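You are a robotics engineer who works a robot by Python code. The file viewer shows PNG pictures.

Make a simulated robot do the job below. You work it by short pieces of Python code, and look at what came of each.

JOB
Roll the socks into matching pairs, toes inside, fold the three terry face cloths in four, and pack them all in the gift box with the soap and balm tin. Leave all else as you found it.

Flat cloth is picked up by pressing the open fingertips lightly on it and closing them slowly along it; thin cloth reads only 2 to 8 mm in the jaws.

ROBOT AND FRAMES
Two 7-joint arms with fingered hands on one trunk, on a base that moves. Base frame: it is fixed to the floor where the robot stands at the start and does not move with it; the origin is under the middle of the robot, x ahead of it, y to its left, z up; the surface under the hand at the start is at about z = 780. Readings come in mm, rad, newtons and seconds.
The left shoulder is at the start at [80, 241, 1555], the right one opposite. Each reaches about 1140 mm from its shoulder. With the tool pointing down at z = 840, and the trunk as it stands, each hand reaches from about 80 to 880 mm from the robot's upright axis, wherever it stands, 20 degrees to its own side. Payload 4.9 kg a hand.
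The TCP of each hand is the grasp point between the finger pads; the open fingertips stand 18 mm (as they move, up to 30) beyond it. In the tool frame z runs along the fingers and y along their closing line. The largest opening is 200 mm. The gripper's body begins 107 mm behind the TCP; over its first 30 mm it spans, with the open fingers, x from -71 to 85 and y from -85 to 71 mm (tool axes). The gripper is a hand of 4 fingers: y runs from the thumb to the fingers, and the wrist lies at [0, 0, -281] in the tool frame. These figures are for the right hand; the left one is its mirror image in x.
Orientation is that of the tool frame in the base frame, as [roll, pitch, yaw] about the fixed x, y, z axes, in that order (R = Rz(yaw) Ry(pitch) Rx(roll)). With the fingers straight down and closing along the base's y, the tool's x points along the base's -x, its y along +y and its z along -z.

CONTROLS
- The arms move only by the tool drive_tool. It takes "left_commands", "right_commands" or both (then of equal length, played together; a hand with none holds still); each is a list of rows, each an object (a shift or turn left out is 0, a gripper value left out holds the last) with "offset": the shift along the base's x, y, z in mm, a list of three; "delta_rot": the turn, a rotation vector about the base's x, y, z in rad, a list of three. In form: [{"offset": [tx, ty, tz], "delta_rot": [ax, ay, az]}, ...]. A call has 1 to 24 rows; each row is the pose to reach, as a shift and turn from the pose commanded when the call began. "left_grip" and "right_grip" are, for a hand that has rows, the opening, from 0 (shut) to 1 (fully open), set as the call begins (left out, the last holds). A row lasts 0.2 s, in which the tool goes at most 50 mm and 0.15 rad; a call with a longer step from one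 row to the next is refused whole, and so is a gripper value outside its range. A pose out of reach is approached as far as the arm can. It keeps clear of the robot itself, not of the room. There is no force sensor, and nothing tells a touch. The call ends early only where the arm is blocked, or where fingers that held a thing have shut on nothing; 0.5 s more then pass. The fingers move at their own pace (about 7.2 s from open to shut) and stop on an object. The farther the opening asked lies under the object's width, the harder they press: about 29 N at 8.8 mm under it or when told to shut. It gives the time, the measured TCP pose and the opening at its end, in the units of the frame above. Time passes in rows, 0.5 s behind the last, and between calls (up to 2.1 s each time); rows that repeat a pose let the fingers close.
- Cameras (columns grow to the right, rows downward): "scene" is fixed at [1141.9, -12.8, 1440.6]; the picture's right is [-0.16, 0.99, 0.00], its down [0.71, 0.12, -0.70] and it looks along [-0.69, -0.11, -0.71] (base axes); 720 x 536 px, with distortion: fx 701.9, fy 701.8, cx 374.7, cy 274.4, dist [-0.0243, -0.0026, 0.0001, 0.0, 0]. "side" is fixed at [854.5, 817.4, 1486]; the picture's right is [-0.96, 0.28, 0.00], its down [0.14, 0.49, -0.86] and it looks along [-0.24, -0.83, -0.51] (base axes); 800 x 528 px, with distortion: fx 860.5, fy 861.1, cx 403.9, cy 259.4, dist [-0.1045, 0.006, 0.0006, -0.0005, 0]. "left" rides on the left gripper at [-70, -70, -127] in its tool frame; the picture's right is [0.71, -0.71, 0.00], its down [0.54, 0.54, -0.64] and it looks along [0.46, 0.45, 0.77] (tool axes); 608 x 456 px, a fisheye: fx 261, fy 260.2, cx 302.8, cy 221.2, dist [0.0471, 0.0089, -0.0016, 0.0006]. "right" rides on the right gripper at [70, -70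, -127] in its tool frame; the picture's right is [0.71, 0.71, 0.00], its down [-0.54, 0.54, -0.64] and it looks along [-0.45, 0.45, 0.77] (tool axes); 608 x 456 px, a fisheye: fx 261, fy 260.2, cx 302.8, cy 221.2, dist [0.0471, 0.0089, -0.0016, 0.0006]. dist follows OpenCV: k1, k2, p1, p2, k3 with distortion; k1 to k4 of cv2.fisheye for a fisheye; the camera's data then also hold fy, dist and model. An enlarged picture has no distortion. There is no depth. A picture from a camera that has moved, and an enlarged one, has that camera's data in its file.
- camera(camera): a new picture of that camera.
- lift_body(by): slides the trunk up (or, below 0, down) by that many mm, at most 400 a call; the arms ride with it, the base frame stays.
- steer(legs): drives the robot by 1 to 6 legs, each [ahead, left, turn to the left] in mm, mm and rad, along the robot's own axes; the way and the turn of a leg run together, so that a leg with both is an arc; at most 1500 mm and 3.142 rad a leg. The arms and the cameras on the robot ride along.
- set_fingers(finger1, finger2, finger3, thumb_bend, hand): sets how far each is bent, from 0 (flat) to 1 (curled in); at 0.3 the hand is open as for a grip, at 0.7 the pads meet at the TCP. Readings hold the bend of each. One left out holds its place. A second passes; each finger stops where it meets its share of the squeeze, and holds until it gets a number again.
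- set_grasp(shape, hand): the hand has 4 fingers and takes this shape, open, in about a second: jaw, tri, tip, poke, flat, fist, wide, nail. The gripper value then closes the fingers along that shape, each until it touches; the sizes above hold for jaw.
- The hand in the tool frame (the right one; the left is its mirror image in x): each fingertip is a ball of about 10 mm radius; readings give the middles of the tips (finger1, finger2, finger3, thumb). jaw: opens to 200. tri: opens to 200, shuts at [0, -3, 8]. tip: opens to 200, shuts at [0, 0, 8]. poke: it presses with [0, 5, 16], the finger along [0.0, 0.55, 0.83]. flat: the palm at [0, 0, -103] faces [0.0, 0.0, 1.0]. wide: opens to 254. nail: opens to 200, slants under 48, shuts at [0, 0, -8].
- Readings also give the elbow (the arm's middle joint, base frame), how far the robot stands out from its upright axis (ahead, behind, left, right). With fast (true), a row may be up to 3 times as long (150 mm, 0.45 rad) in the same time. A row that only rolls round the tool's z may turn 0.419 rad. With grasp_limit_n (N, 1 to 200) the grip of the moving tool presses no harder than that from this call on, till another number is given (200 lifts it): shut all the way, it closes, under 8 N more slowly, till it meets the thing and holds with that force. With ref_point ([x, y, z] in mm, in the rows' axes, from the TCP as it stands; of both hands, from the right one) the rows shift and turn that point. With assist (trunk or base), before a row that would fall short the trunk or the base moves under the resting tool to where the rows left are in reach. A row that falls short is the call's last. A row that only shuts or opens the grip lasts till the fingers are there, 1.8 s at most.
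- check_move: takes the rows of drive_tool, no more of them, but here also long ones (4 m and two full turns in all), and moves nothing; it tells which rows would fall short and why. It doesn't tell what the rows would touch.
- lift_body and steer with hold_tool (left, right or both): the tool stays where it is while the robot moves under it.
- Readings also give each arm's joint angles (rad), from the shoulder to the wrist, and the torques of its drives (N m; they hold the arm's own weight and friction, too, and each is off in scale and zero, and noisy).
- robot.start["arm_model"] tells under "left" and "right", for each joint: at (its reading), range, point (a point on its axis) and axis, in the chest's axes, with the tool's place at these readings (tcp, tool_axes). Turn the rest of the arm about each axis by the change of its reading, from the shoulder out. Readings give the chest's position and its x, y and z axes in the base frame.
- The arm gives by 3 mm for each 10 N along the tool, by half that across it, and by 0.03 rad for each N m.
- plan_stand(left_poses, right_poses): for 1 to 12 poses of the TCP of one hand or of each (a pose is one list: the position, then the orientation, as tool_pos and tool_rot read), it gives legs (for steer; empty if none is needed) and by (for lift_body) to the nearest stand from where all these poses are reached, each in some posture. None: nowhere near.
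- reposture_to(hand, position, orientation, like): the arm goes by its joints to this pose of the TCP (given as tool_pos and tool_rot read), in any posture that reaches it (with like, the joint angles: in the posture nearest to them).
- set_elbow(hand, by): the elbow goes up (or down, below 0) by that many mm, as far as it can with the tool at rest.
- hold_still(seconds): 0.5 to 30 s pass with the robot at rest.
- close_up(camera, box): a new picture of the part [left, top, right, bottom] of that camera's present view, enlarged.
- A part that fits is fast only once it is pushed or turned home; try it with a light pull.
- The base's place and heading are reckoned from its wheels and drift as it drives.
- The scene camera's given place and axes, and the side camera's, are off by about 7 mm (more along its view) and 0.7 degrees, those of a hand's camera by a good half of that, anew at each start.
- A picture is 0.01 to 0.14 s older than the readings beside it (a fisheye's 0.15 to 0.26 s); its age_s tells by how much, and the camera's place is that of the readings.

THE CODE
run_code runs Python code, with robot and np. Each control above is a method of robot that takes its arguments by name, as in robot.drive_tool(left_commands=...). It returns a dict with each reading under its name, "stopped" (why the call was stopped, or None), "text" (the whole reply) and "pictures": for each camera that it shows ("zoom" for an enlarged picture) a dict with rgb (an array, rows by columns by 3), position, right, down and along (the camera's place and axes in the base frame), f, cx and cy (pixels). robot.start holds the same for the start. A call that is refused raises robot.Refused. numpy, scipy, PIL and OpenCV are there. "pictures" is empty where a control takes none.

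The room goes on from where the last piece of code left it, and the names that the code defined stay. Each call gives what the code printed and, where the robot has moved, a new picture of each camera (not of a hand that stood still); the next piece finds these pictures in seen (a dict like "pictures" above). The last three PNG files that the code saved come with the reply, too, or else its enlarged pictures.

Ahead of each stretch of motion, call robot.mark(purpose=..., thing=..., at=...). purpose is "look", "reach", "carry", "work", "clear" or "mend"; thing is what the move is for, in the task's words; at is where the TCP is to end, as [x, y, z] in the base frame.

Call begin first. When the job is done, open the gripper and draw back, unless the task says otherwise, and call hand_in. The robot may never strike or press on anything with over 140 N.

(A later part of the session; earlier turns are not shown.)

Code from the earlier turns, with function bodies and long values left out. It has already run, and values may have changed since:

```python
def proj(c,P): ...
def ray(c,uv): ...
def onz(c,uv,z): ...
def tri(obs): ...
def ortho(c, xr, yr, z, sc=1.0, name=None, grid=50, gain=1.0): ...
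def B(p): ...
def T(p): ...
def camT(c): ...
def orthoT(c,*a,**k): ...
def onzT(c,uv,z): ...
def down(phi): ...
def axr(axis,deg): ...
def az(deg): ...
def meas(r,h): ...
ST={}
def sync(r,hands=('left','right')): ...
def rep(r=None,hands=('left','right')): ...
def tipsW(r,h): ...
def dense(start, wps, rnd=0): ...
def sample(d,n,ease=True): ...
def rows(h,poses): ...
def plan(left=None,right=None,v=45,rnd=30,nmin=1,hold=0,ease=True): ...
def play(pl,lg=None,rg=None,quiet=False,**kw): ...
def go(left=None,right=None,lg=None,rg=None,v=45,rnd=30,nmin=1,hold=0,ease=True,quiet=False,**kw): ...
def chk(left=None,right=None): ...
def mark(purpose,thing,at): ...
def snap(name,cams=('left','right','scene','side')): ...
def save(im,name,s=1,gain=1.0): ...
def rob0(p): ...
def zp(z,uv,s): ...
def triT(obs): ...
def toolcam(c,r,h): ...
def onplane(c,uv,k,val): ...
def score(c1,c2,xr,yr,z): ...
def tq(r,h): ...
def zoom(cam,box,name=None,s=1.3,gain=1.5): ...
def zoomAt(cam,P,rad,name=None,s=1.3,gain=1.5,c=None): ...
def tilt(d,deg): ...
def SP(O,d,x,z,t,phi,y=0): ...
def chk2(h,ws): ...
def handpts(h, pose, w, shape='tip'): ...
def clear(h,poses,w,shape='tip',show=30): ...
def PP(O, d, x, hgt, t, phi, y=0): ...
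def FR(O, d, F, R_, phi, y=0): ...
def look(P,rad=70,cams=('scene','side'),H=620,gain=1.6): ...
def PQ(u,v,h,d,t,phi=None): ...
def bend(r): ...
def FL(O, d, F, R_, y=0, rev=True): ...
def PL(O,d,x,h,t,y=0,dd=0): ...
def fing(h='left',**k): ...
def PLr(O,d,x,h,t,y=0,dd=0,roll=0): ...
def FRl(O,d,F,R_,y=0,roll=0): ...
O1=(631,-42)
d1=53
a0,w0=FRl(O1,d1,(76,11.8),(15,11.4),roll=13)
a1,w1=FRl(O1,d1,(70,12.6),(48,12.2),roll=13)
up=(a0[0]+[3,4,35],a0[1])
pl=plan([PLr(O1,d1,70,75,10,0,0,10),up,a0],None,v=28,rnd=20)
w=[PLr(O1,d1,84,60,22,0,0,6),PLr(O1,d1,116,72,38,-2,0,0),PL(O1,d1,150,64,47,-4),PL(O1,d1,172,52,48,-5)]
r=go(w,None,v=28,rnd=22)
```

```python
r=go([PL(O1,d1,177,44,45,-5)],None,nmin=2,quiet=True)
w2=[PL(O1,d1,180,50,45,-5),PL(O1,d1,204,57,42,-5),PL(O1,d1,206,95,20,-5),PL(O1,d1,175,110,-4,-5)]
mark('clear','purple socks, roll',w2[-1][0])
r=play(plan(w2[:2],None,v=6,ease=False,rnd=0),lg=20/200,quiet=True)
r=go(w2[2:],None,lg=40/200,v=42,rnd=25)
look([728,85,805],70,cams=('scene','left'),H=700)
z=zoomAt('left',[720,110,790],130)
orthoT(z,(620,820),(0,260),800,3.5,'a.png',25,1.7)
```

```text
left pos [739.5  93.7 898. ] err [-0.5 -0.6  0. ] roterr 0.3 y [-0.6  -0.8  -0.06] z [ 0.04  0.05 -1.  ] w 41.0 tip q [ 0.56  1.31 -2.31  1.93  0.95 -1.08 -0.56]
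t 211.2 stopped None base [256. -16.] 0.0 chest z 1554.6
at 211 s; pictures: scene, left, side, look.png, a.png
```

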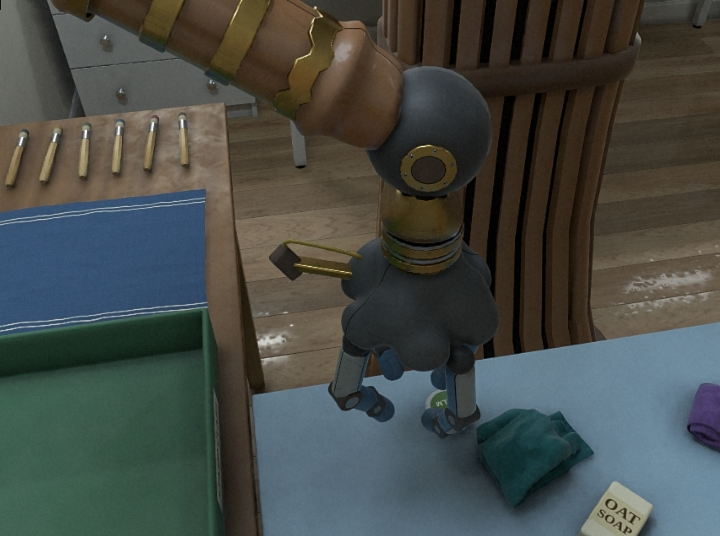

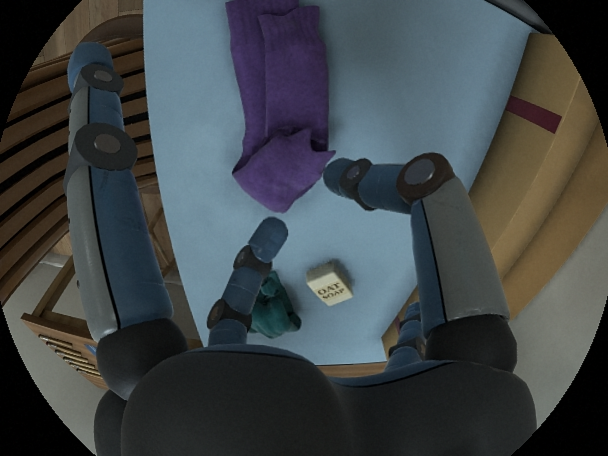

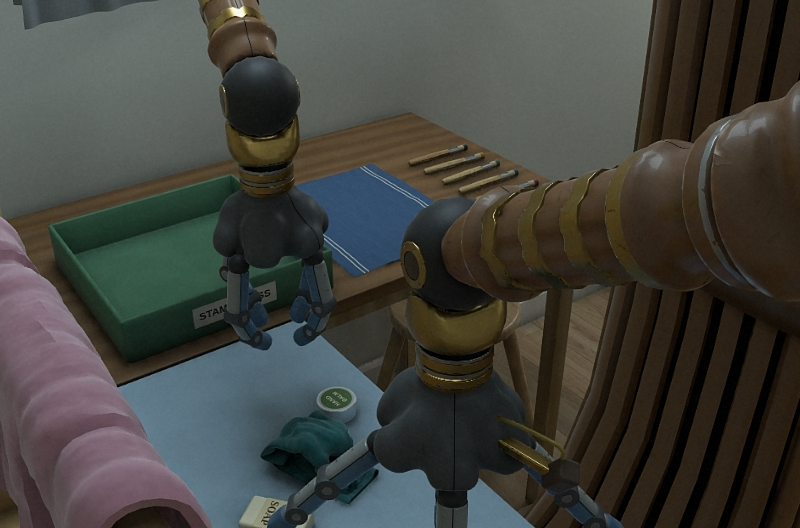

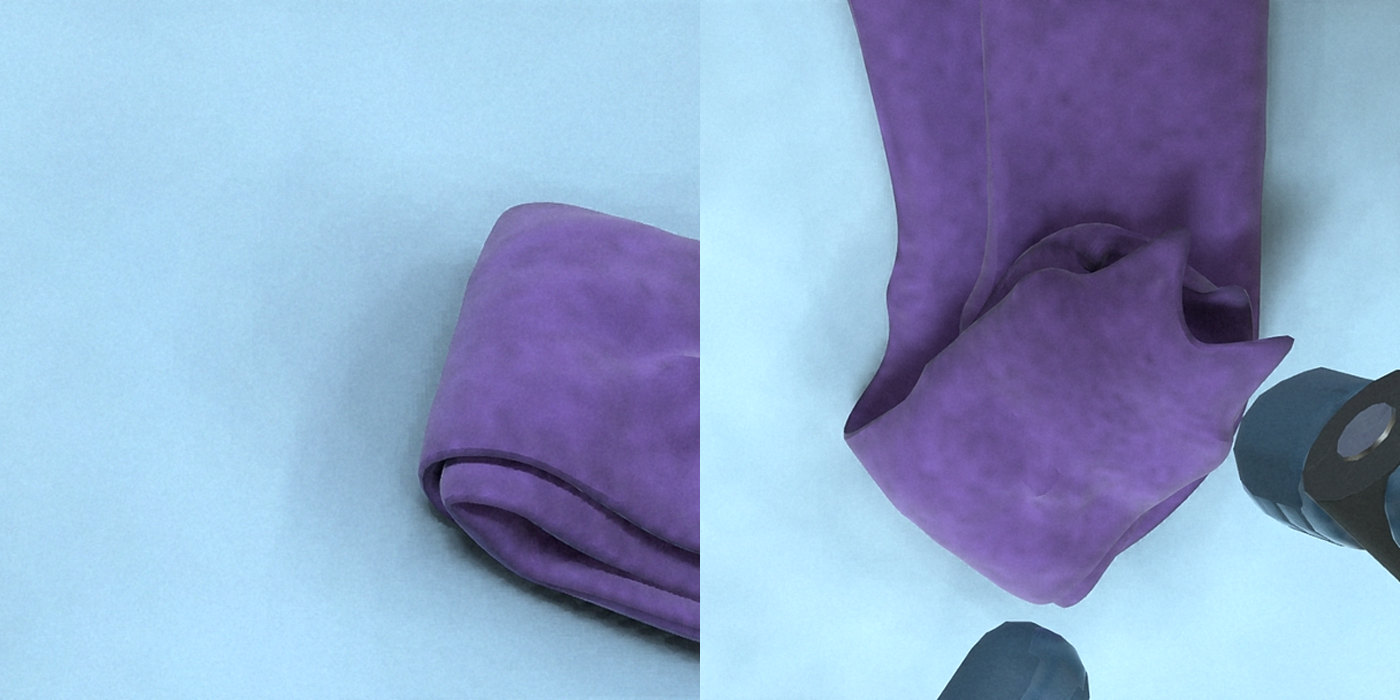

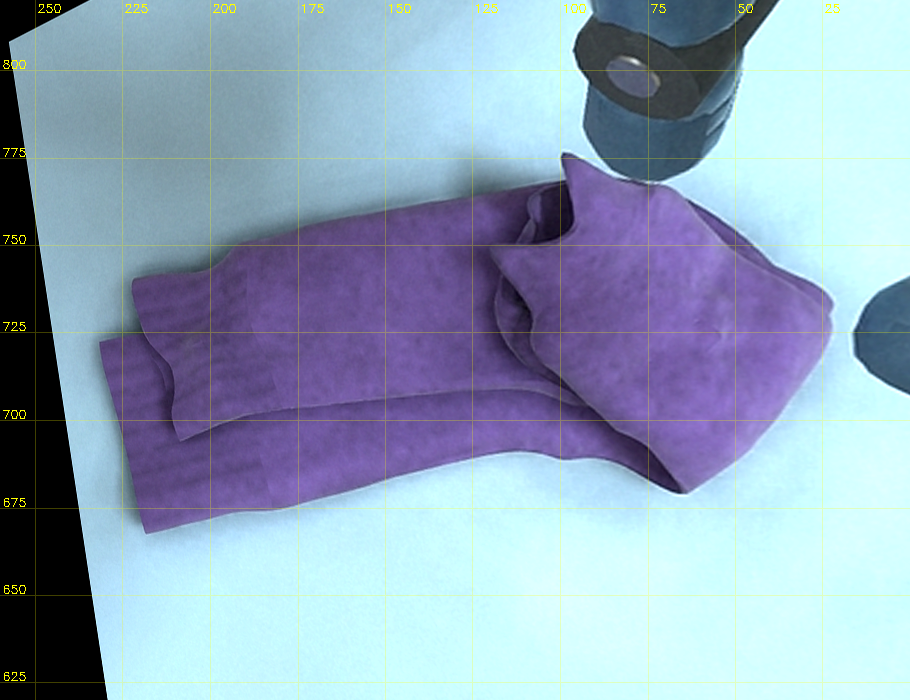

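```python
import inspect
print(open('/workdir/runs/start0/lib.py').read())
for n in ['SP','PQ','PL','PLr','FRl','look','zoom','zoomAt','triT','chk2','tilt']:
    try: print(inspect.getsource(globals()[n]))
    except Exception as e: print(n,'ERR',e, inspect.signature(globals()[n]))
P=snap('c0')
rep()
save(P['left'],'a.png',1.8); save(P['scene'],'b.png',1.5); save(P['side'],'c.png',1.4)
```

```text
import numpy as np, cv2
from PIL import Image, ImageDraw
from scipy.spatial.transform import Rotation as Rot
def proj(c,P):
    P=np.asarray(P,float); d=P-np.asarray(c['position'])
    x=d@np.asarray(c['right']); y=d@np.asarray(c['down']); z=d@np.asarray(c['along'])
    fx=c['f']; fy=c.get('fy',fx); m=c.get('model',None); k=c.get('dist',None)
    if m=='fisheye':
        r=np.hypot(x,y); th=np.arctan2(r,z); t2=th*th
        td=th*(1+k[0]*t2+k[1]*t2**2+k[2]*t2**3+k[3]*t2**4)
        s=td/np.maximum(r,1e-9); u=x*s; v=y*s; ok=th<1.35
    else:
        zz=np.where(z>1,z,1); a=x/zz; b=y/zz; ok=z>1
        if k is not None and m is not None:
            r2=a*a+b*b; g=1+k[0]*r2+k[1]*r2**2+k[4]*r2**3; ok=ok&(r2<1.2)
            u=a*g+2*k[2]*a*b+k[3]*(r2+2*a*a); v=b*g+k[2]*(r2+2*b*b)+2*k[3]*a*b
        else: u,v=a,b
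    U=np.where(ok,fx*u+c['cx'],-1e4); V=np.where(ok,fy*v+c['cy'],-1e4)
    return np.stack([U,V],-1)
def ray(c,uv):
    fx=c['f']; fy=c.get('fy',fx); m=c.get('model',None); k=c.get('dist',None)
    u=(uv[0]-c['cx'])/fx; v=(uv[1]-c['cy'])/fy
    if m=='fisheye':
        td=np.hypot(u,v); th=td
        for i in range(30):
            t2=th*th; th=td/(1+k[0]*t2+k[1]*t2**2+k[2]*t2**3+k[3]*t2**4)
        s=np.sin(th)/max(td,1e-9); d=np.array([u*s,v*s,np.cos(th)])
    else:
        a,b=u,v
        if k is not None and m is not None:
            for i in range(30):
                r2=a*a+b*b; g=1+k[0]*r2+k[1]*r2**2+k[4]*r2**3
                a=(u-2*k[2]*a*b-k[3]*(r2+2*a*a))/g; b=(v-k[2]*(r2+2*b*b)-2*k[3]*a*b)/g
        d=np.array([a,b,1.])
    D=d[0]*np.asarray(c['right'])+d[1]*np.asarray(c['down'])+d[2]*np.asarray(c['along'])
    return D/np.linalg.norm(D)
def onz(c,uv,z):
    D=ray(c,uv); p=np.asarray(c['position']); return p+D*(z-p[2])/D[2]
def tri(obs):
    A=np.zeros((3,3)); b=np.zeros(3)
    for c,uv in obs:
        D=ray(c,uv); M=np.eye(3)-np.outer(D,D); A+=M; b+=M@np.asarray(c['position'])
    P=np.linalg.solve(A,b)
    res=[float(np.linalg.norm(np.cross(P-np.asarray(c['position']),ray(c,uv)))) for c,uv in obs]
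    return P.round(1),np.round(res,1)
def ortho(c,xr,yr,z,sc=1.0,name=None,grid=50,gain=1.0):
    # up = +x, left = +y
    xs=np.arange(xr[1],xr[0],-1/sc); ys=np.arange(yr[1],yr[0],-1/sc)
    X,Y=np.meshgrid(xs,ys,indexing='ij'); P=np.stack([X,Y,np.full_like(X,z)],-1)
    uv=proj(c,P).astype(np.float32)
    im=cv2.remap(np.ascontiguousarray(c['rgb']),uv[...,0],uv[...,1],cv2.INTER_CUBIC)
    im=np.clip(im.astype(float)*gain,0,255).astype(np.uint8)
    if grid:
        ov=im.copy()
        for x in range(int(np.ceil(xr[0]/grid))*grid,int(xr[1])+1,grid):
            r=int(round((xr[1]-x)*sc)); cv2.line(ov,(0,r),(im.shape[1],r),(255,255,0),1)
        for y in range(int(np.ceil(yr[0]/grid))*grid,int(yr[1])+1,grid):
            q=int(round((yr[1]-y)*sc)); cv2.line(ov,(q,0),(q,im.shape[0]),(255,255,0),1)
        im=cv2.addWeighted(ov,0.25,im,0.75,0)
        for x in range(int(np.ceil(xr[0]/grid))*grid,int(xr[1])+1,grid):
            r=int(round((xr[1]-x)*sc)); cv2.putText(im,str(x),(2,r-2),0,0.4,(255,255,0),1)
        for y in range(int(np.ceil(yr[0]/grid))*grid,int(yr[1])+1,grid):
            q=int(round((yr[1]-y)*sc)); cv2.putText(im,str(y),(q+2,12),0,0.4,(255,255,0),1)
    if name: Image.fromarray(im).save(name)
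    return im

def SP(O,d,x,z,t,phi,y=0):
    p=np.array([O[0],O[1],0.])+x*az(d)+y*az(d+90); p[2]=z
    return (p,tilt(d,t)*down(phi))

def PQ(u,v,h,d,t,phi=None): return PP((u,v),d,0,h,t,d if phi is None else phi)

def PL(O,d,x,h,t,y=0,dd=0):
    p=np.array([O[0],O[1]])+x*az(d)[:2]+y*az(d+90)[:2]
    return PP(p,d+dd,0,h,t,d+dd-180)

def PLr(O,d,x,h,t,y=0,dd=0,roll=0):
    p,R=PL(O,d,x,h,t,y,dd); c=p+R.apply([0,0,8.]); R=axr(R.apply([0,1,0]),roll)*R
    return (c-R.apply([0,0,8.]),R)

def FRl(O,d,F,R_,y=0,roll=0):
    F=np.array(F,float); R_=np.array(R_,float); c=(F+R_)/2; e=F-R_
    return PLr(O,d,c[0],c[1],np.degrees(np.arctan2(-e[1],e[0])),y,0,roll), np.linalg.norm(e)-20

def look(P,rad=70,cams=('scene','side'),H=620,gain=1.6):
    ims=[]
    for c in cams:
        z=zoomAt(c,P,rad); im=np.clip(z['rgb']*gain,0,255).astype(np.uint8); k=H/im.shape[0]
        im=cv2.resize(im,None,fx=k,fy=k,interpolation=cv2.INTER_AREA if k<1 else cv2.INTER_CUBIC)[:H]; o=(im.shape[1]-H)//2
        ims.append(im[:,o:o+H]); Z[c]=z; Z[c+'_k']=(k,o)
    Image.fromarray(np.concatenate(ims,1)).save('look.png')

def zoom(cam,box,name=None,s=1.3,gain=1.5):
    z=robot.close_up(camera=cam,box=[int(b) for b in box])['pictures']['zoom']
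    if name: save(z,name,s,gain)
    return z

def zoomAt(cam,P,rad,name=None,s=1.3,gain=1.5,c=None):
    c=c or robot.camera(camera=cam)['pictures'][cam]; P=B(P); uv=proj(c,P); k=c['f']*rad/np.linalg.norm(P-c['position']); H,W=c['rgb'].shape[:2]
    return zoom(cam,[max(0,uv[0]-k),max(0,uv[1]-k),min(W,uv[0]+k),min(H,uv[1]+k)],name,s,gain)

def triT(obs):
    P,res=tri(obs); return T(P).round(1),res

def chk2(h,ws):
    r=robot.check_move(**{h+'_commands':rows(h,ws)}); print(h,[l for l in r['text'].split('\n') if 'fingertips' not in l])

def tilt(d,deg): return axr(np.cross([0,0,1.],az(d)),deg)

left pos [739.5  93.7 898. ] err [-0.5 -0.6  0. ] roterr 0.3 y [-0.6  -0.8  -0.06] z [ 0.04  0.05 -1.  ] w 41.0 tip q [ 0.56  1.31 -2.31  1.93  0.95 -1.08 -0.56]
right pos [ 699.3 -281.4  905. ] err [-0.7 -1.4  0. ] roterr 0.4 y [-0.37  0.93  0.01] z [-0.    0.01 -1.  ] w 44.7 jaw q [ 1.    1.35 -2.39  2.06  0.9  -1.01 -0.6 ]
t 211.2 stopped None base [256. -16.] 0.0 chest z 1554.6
at 211 s; pictures: a.png, b.png, c.png
```

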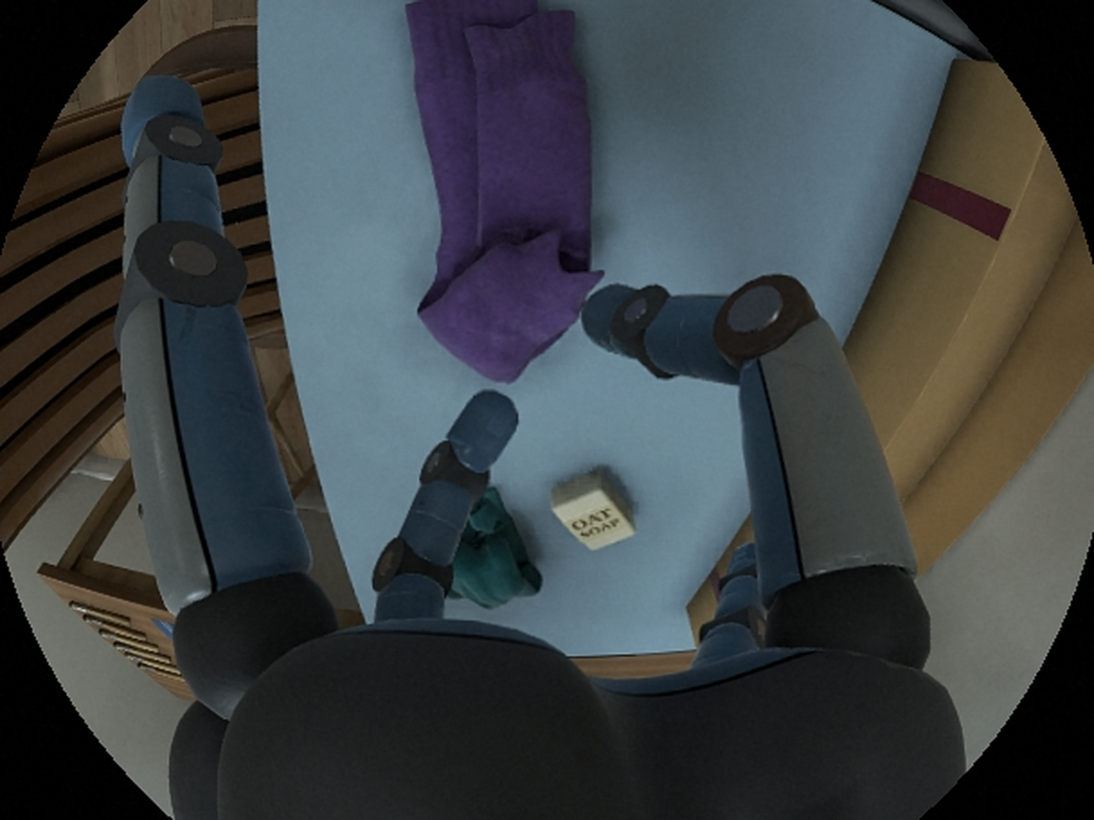

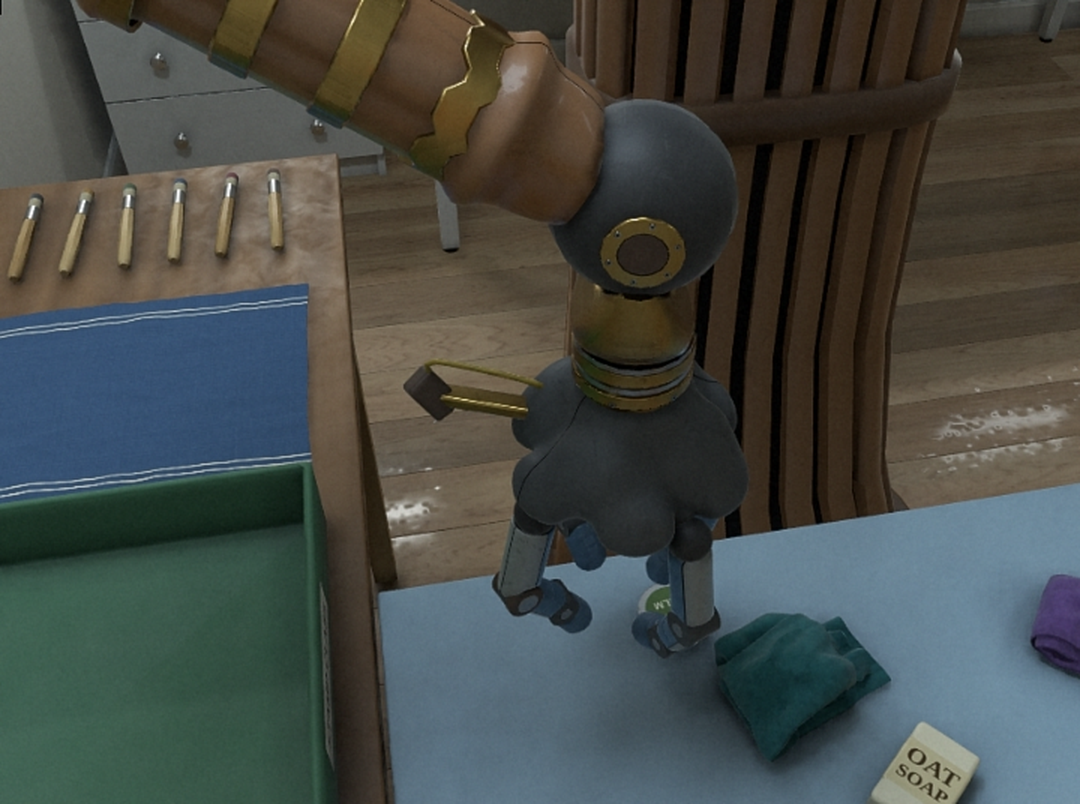

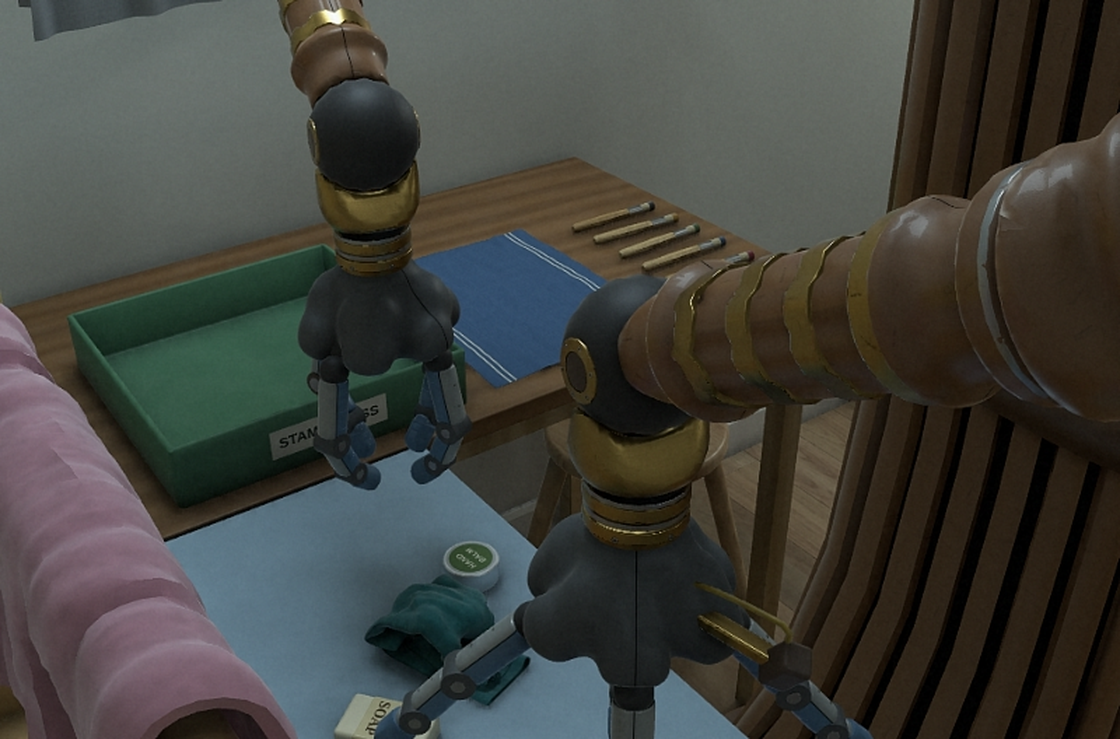

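```python
z=zoomAt('left',(730,90,800),90,'a.png',s=1.5,gain=1.8)
orthoT(P['left'],(630,830),(-20,270),795,3.5,'b.png',grid=20,gain=1.8)
z2=zoom('scene',(660,350,720,480),'c.png',s=1.3,gain=1.8)
print(tipsW(ST['r'],'left'))
```

```text
[[625.2 178.9 908.9]
 [721.7  71.  888.3]
 [855.2   6.  910.6]
 [758.4 117.7 891.8]]
at 211 s; pictures: a.png, b.png, c.png
```

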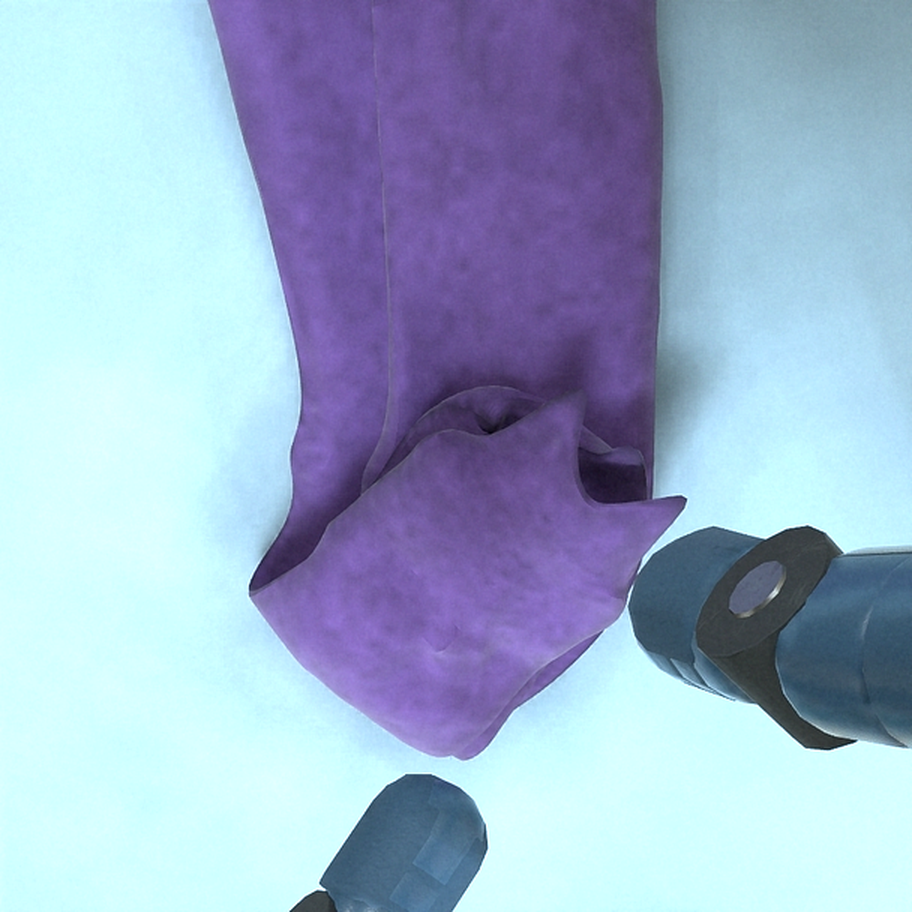

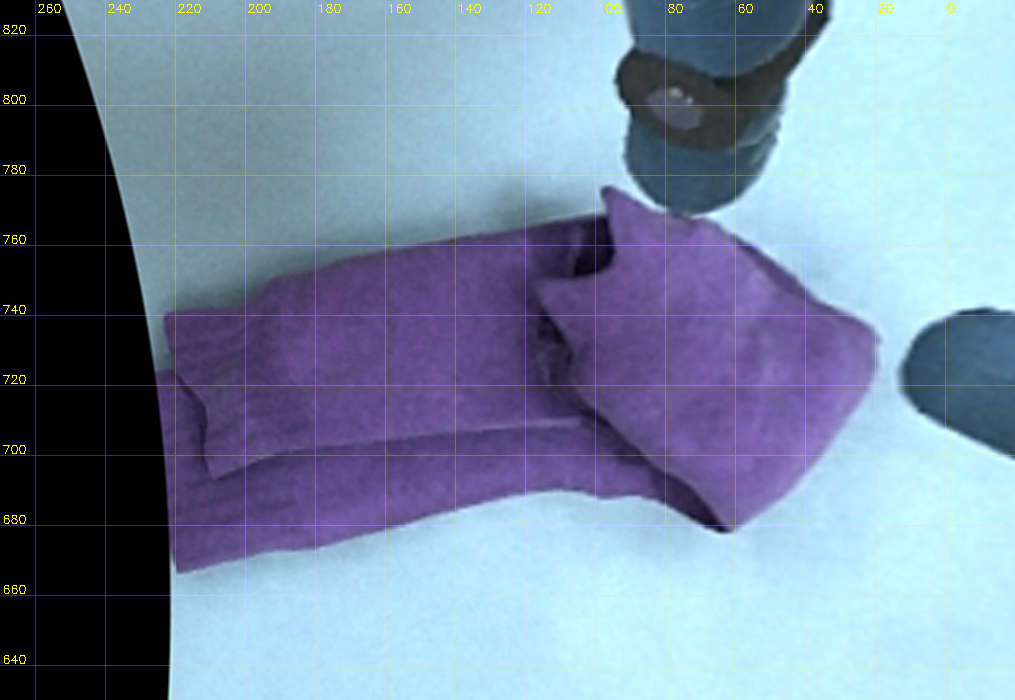

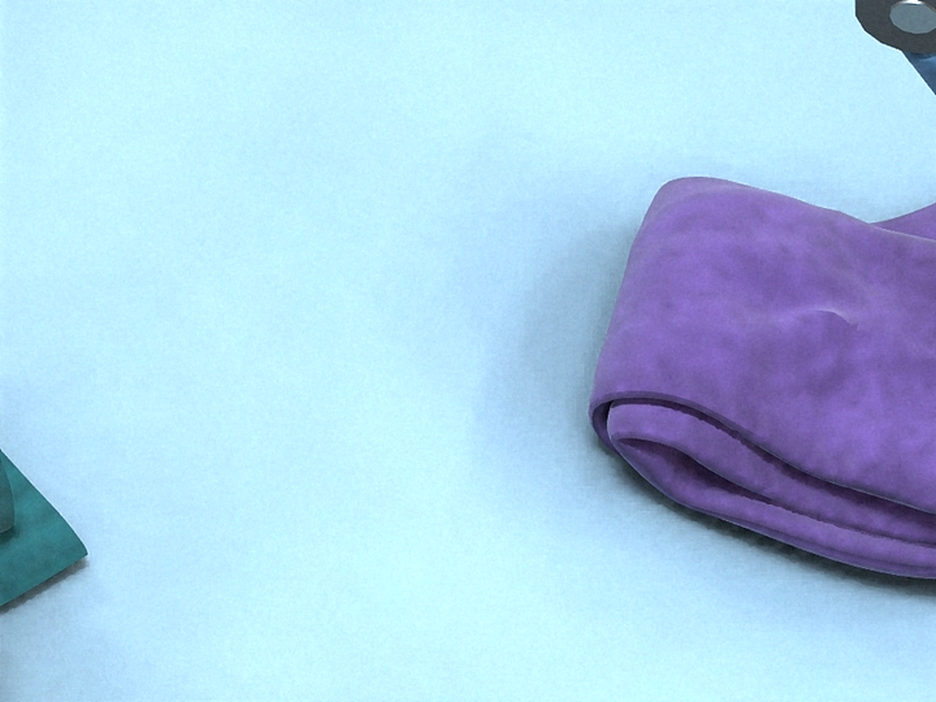

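```python
import os
Oc=(706,44); dc=55
p0,w0=FRl(Oc,dc,(90,25),(29,23),y=2)
p1,w1=FRl(Oc,dc,(83,24),(59,22),y=2)
print(p0[0].round(1),w0,p1[0].round(1),w1)
up=(p0[0]+[0,0,35],p0[1])
clear('left',[up,p0,p1],[41,41,4])
mark('reach','purple socks',p0[0])
go([up,p0],v=35,rnd=15)
Pa=snap('c1',('left','scene'))
print(tipsW(ST['r'],'left'))
zoomAt('left',(745,95,800),80,'a.png',s=1.4,gain=1.8)
z2=zoom('scene',(660,350,720,480),'b.png',s=1.0,gain=1.8)
```

```text
[738.3  93.7 812. ] 41.032778078668514 [744.7 102.8 811. ] 4.0831891575845916
clear {'table': (11.5, 2, 1)}
left pos [738.1  92.8 812.4] err [-0.3 -0.8  0.4] roterr 0.1 y [-0.57 -0.82 -0.03] z [ 0.02  0.03 -1.  ] w 41.0 tip q [ 0.56  1.16 -2.35  1.73  0.9  -0.99 -0.62]
t 212.3 stopped None base [257. -16.] 0.0 chest z 1554.4
[[621.  174.  823.9]
 [721.   69.2 803.7]
 [857.3   9.7 824.4]
 [756.  117.4 805.2]]
at 213 s; pictures: scene, left, side, a.png, b.png
```

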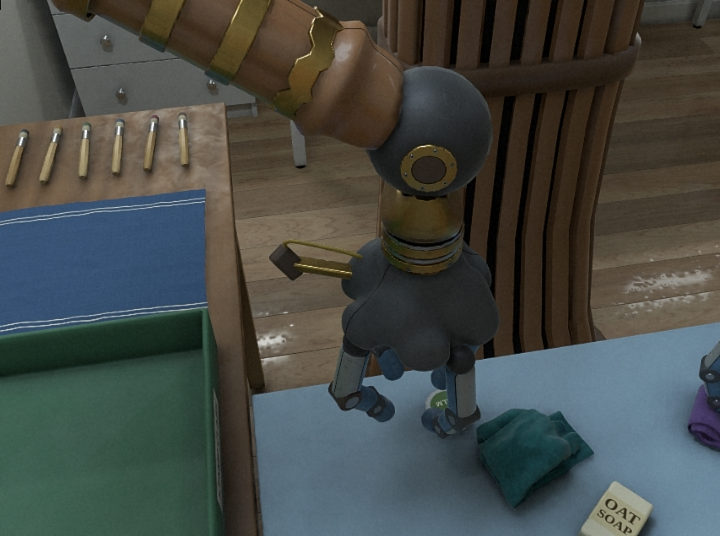

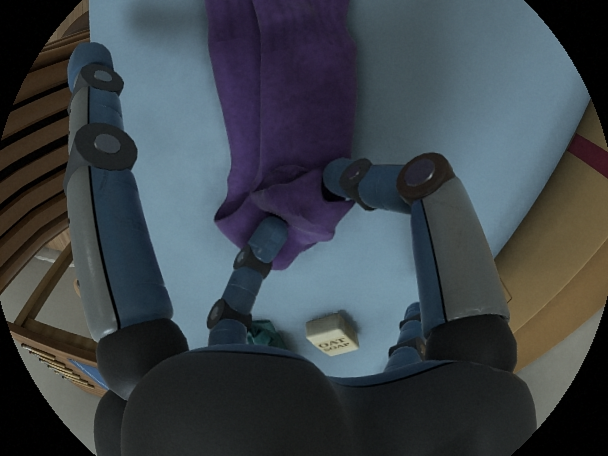

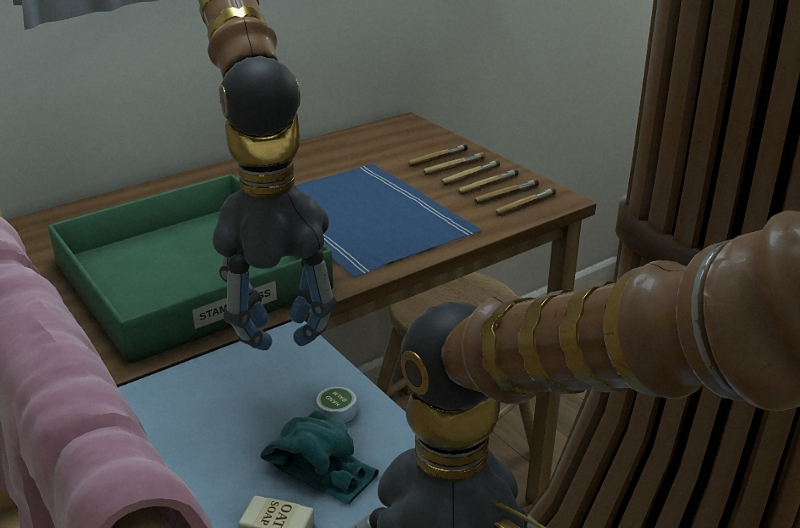

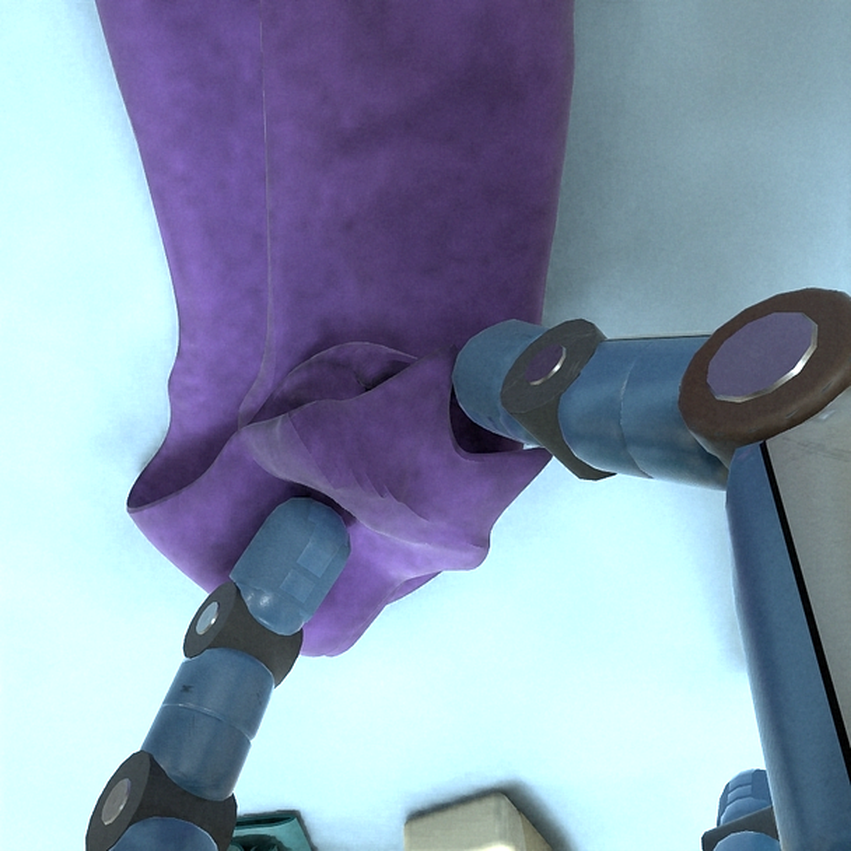

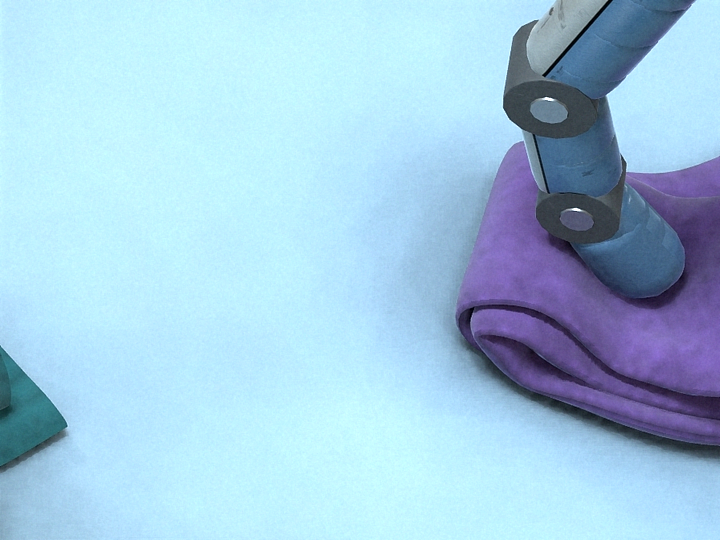

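```python
p1,w1=FRl(Oc,dc,(81,24),(57,22),y=2)
mark('work','purple socks',p1[0])
go([p1],lg=0,nmin=7,hold=2,ease=False,grasp_limit_n=8)
print(tipsW(ST['r'],'left'))
zoomAt('left',(745,95,800),80,'a.png',s=1.4,gain=1.8)
z2=zoom('scene',(660,350,720,480),'b.png',s=1.0,gain=1.8)
```

```text
left pos [743.7 100.6 811.9] err [ 0.1 -0.5  0.9] roterr 0.4 y [-0.57 -0.82 -0.08] z [ 0.05  0.06 -1.  ] w 0.0 tip q [ 0.55  1.17 -2.35  1.73  0.86 -1.02 -0.58]
t 214.9 stopped None base [257. -16.] 0.0 chest z 1554.4
[[630.8 177.9 815.9]
 [737.   91.2 798.7]
 [857.6  19.7 820.2]
 [749.  107.5 800.3]]
at 215 s; pictures: scene, left, side, a.png, b.png
```

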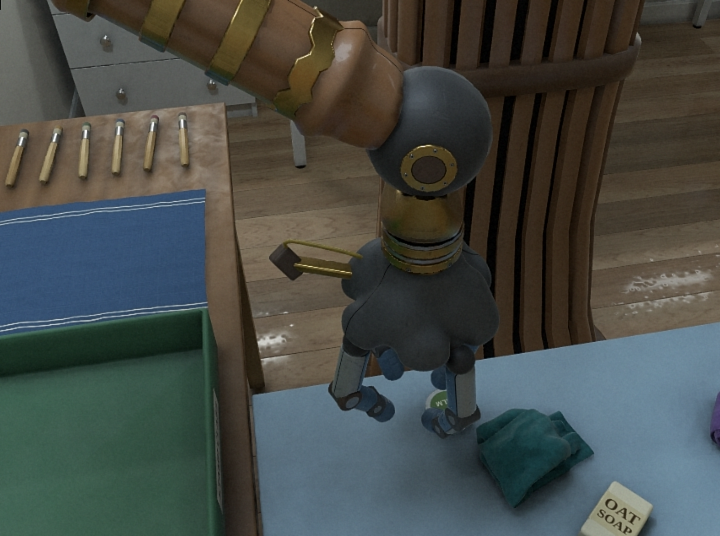

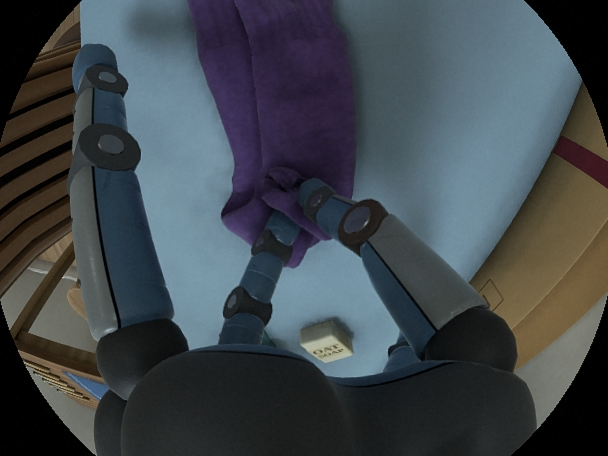

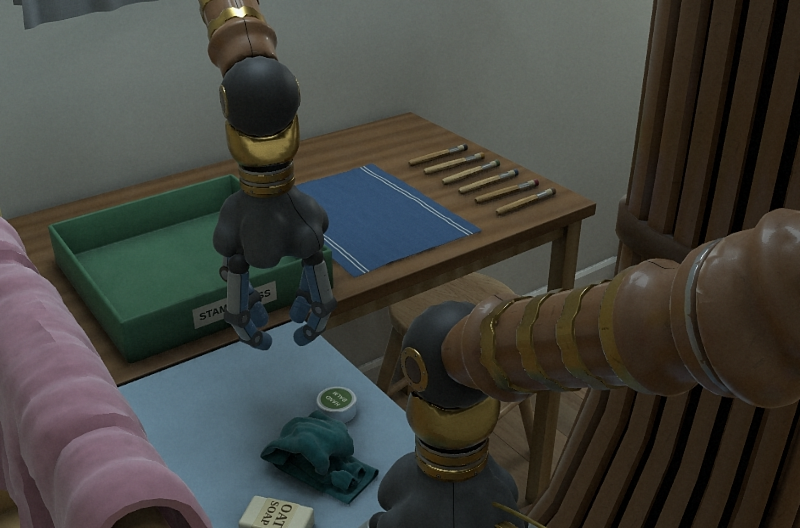

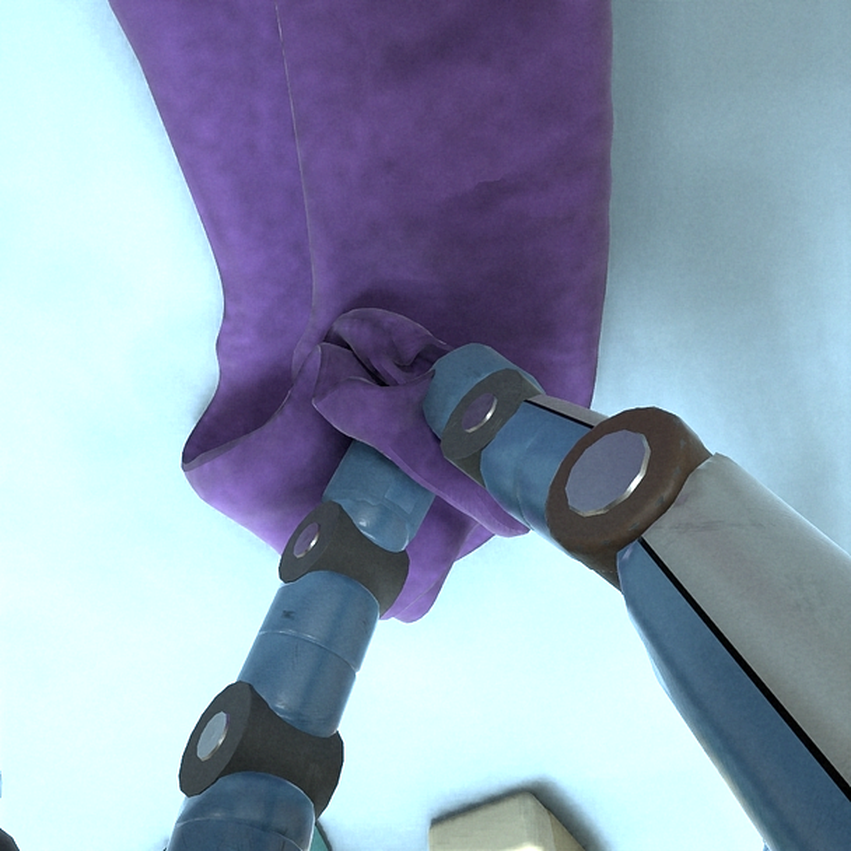

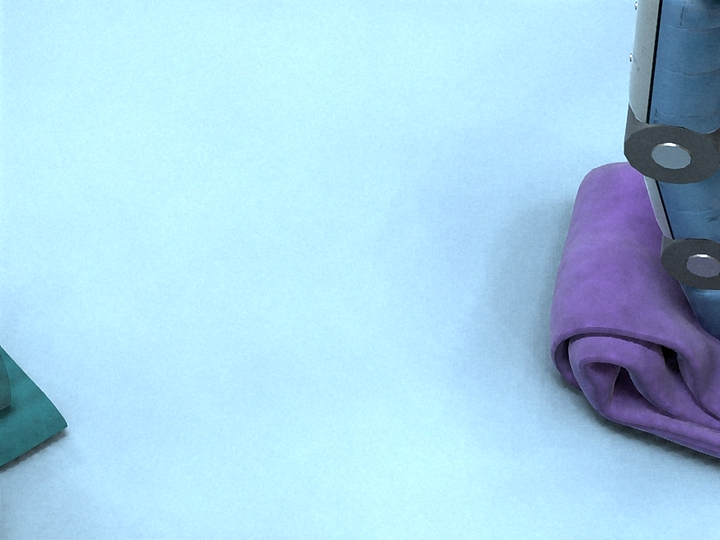

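```python
Pa=snap('c2',('left','right'))
save(Pa['right'],'b.png',1.5,1.4)
zoomAt('right',(735,85,805),75,'a.png',s=1.4,gain=1.9)
zoomAt('left',(740,100,810),40,'c.png',s=1.4,gain=2.2)
```

```text
at 215 s; pictures: b.png, a.png, c.png
```

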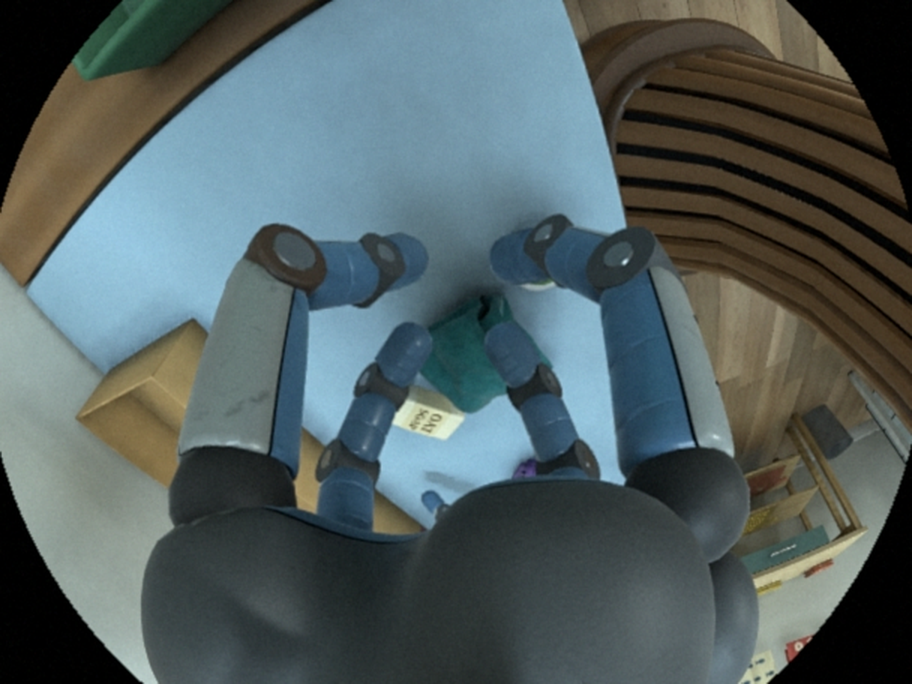

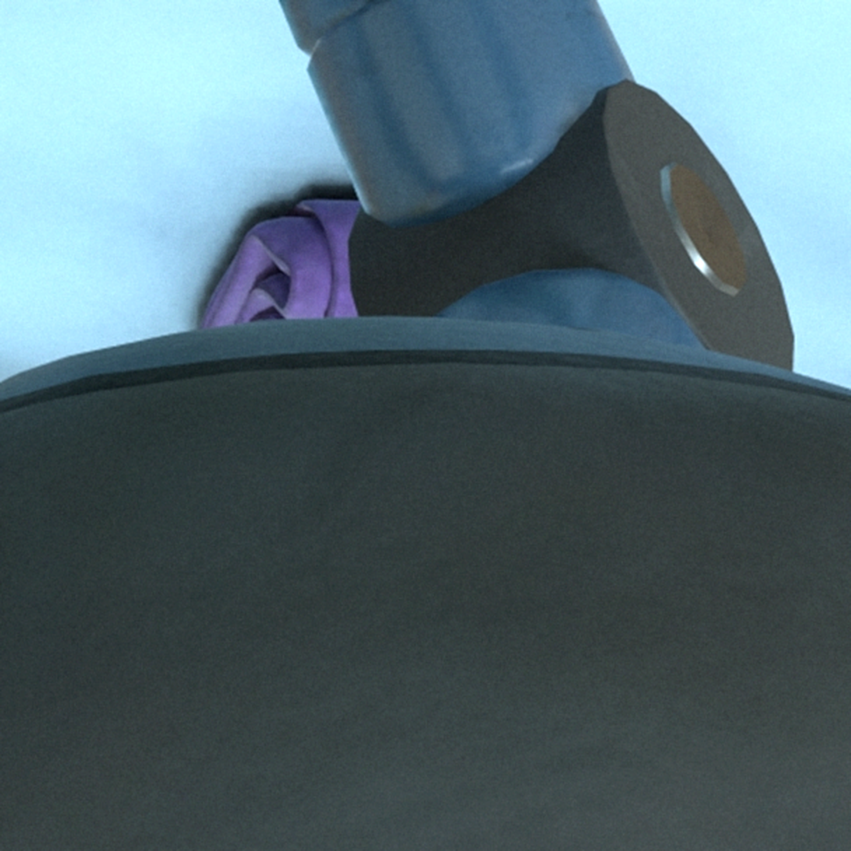

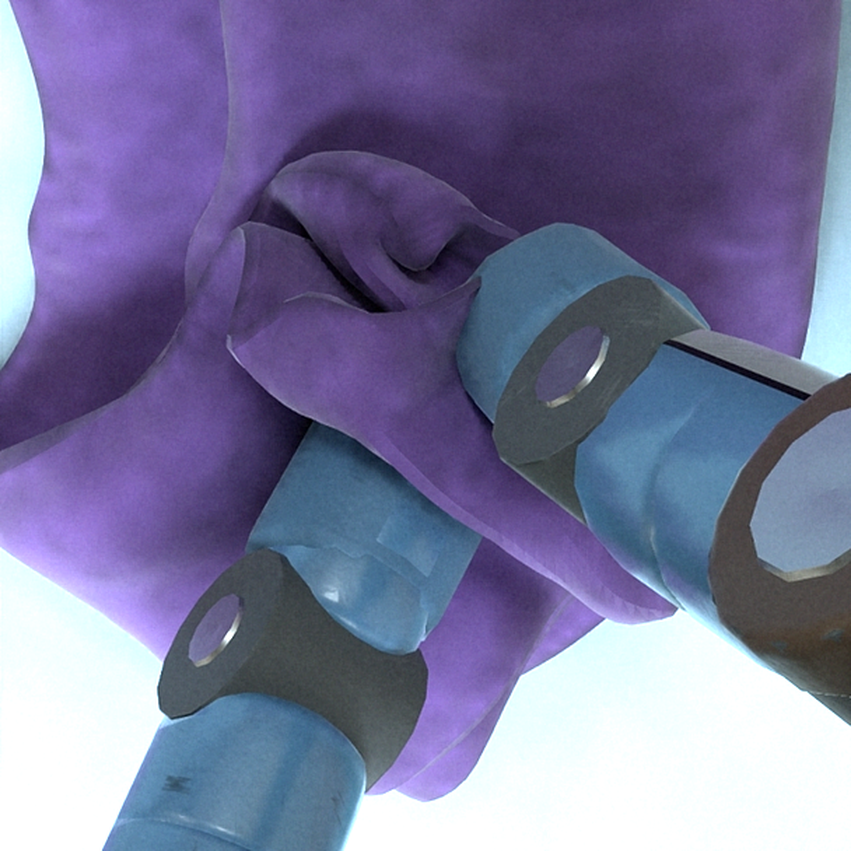

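```python
ws=[PL(Oc,dc,68,40,12,2,0),PL(Oc,dc,58,49,35,2,3),PL(Oc,dc,47,46,52,2,6)]
clear('left',ws+[PL(Oc,dc,47,33,52,2,6)],0)
chk2('left',ws)
mark('work','purple socks',ws[-1][0])
go(ws,v=32,rnd=15)
print(tipsW(ST['r'],'left'))
zoomAt('left',(735,85,815),75,'a.png',s=1.4,gain=1.9)
z2=zoom('scene',(660,350,720,480),'b.png',s=1.0,gain=1.8)
```

```text
clear {'table': (9.1, 3, 3)}
left ['every row is in reach']
left pos [733.5  88.8 832. ] err [-0.9 -0.3  1.1] roterr 0.5 y [-0.3  -0.54  0.79] z [-0.38 -0.7  -0.61] w 0.0 tip q [ 0.95  0.87 -2.06  1.25  2.   -1.09 -1.96]
t 217.7 stopped None base [257. -16.] 0.0 chest z 1554.5
[[630.1 140.1 828.2]
 [724.1  72.3 835. ]
 [833.   28.5 828.8]
 [730.5  84.8 819.7]]
at 218 s; pictures: scene, left, side, a.png, b.png
```

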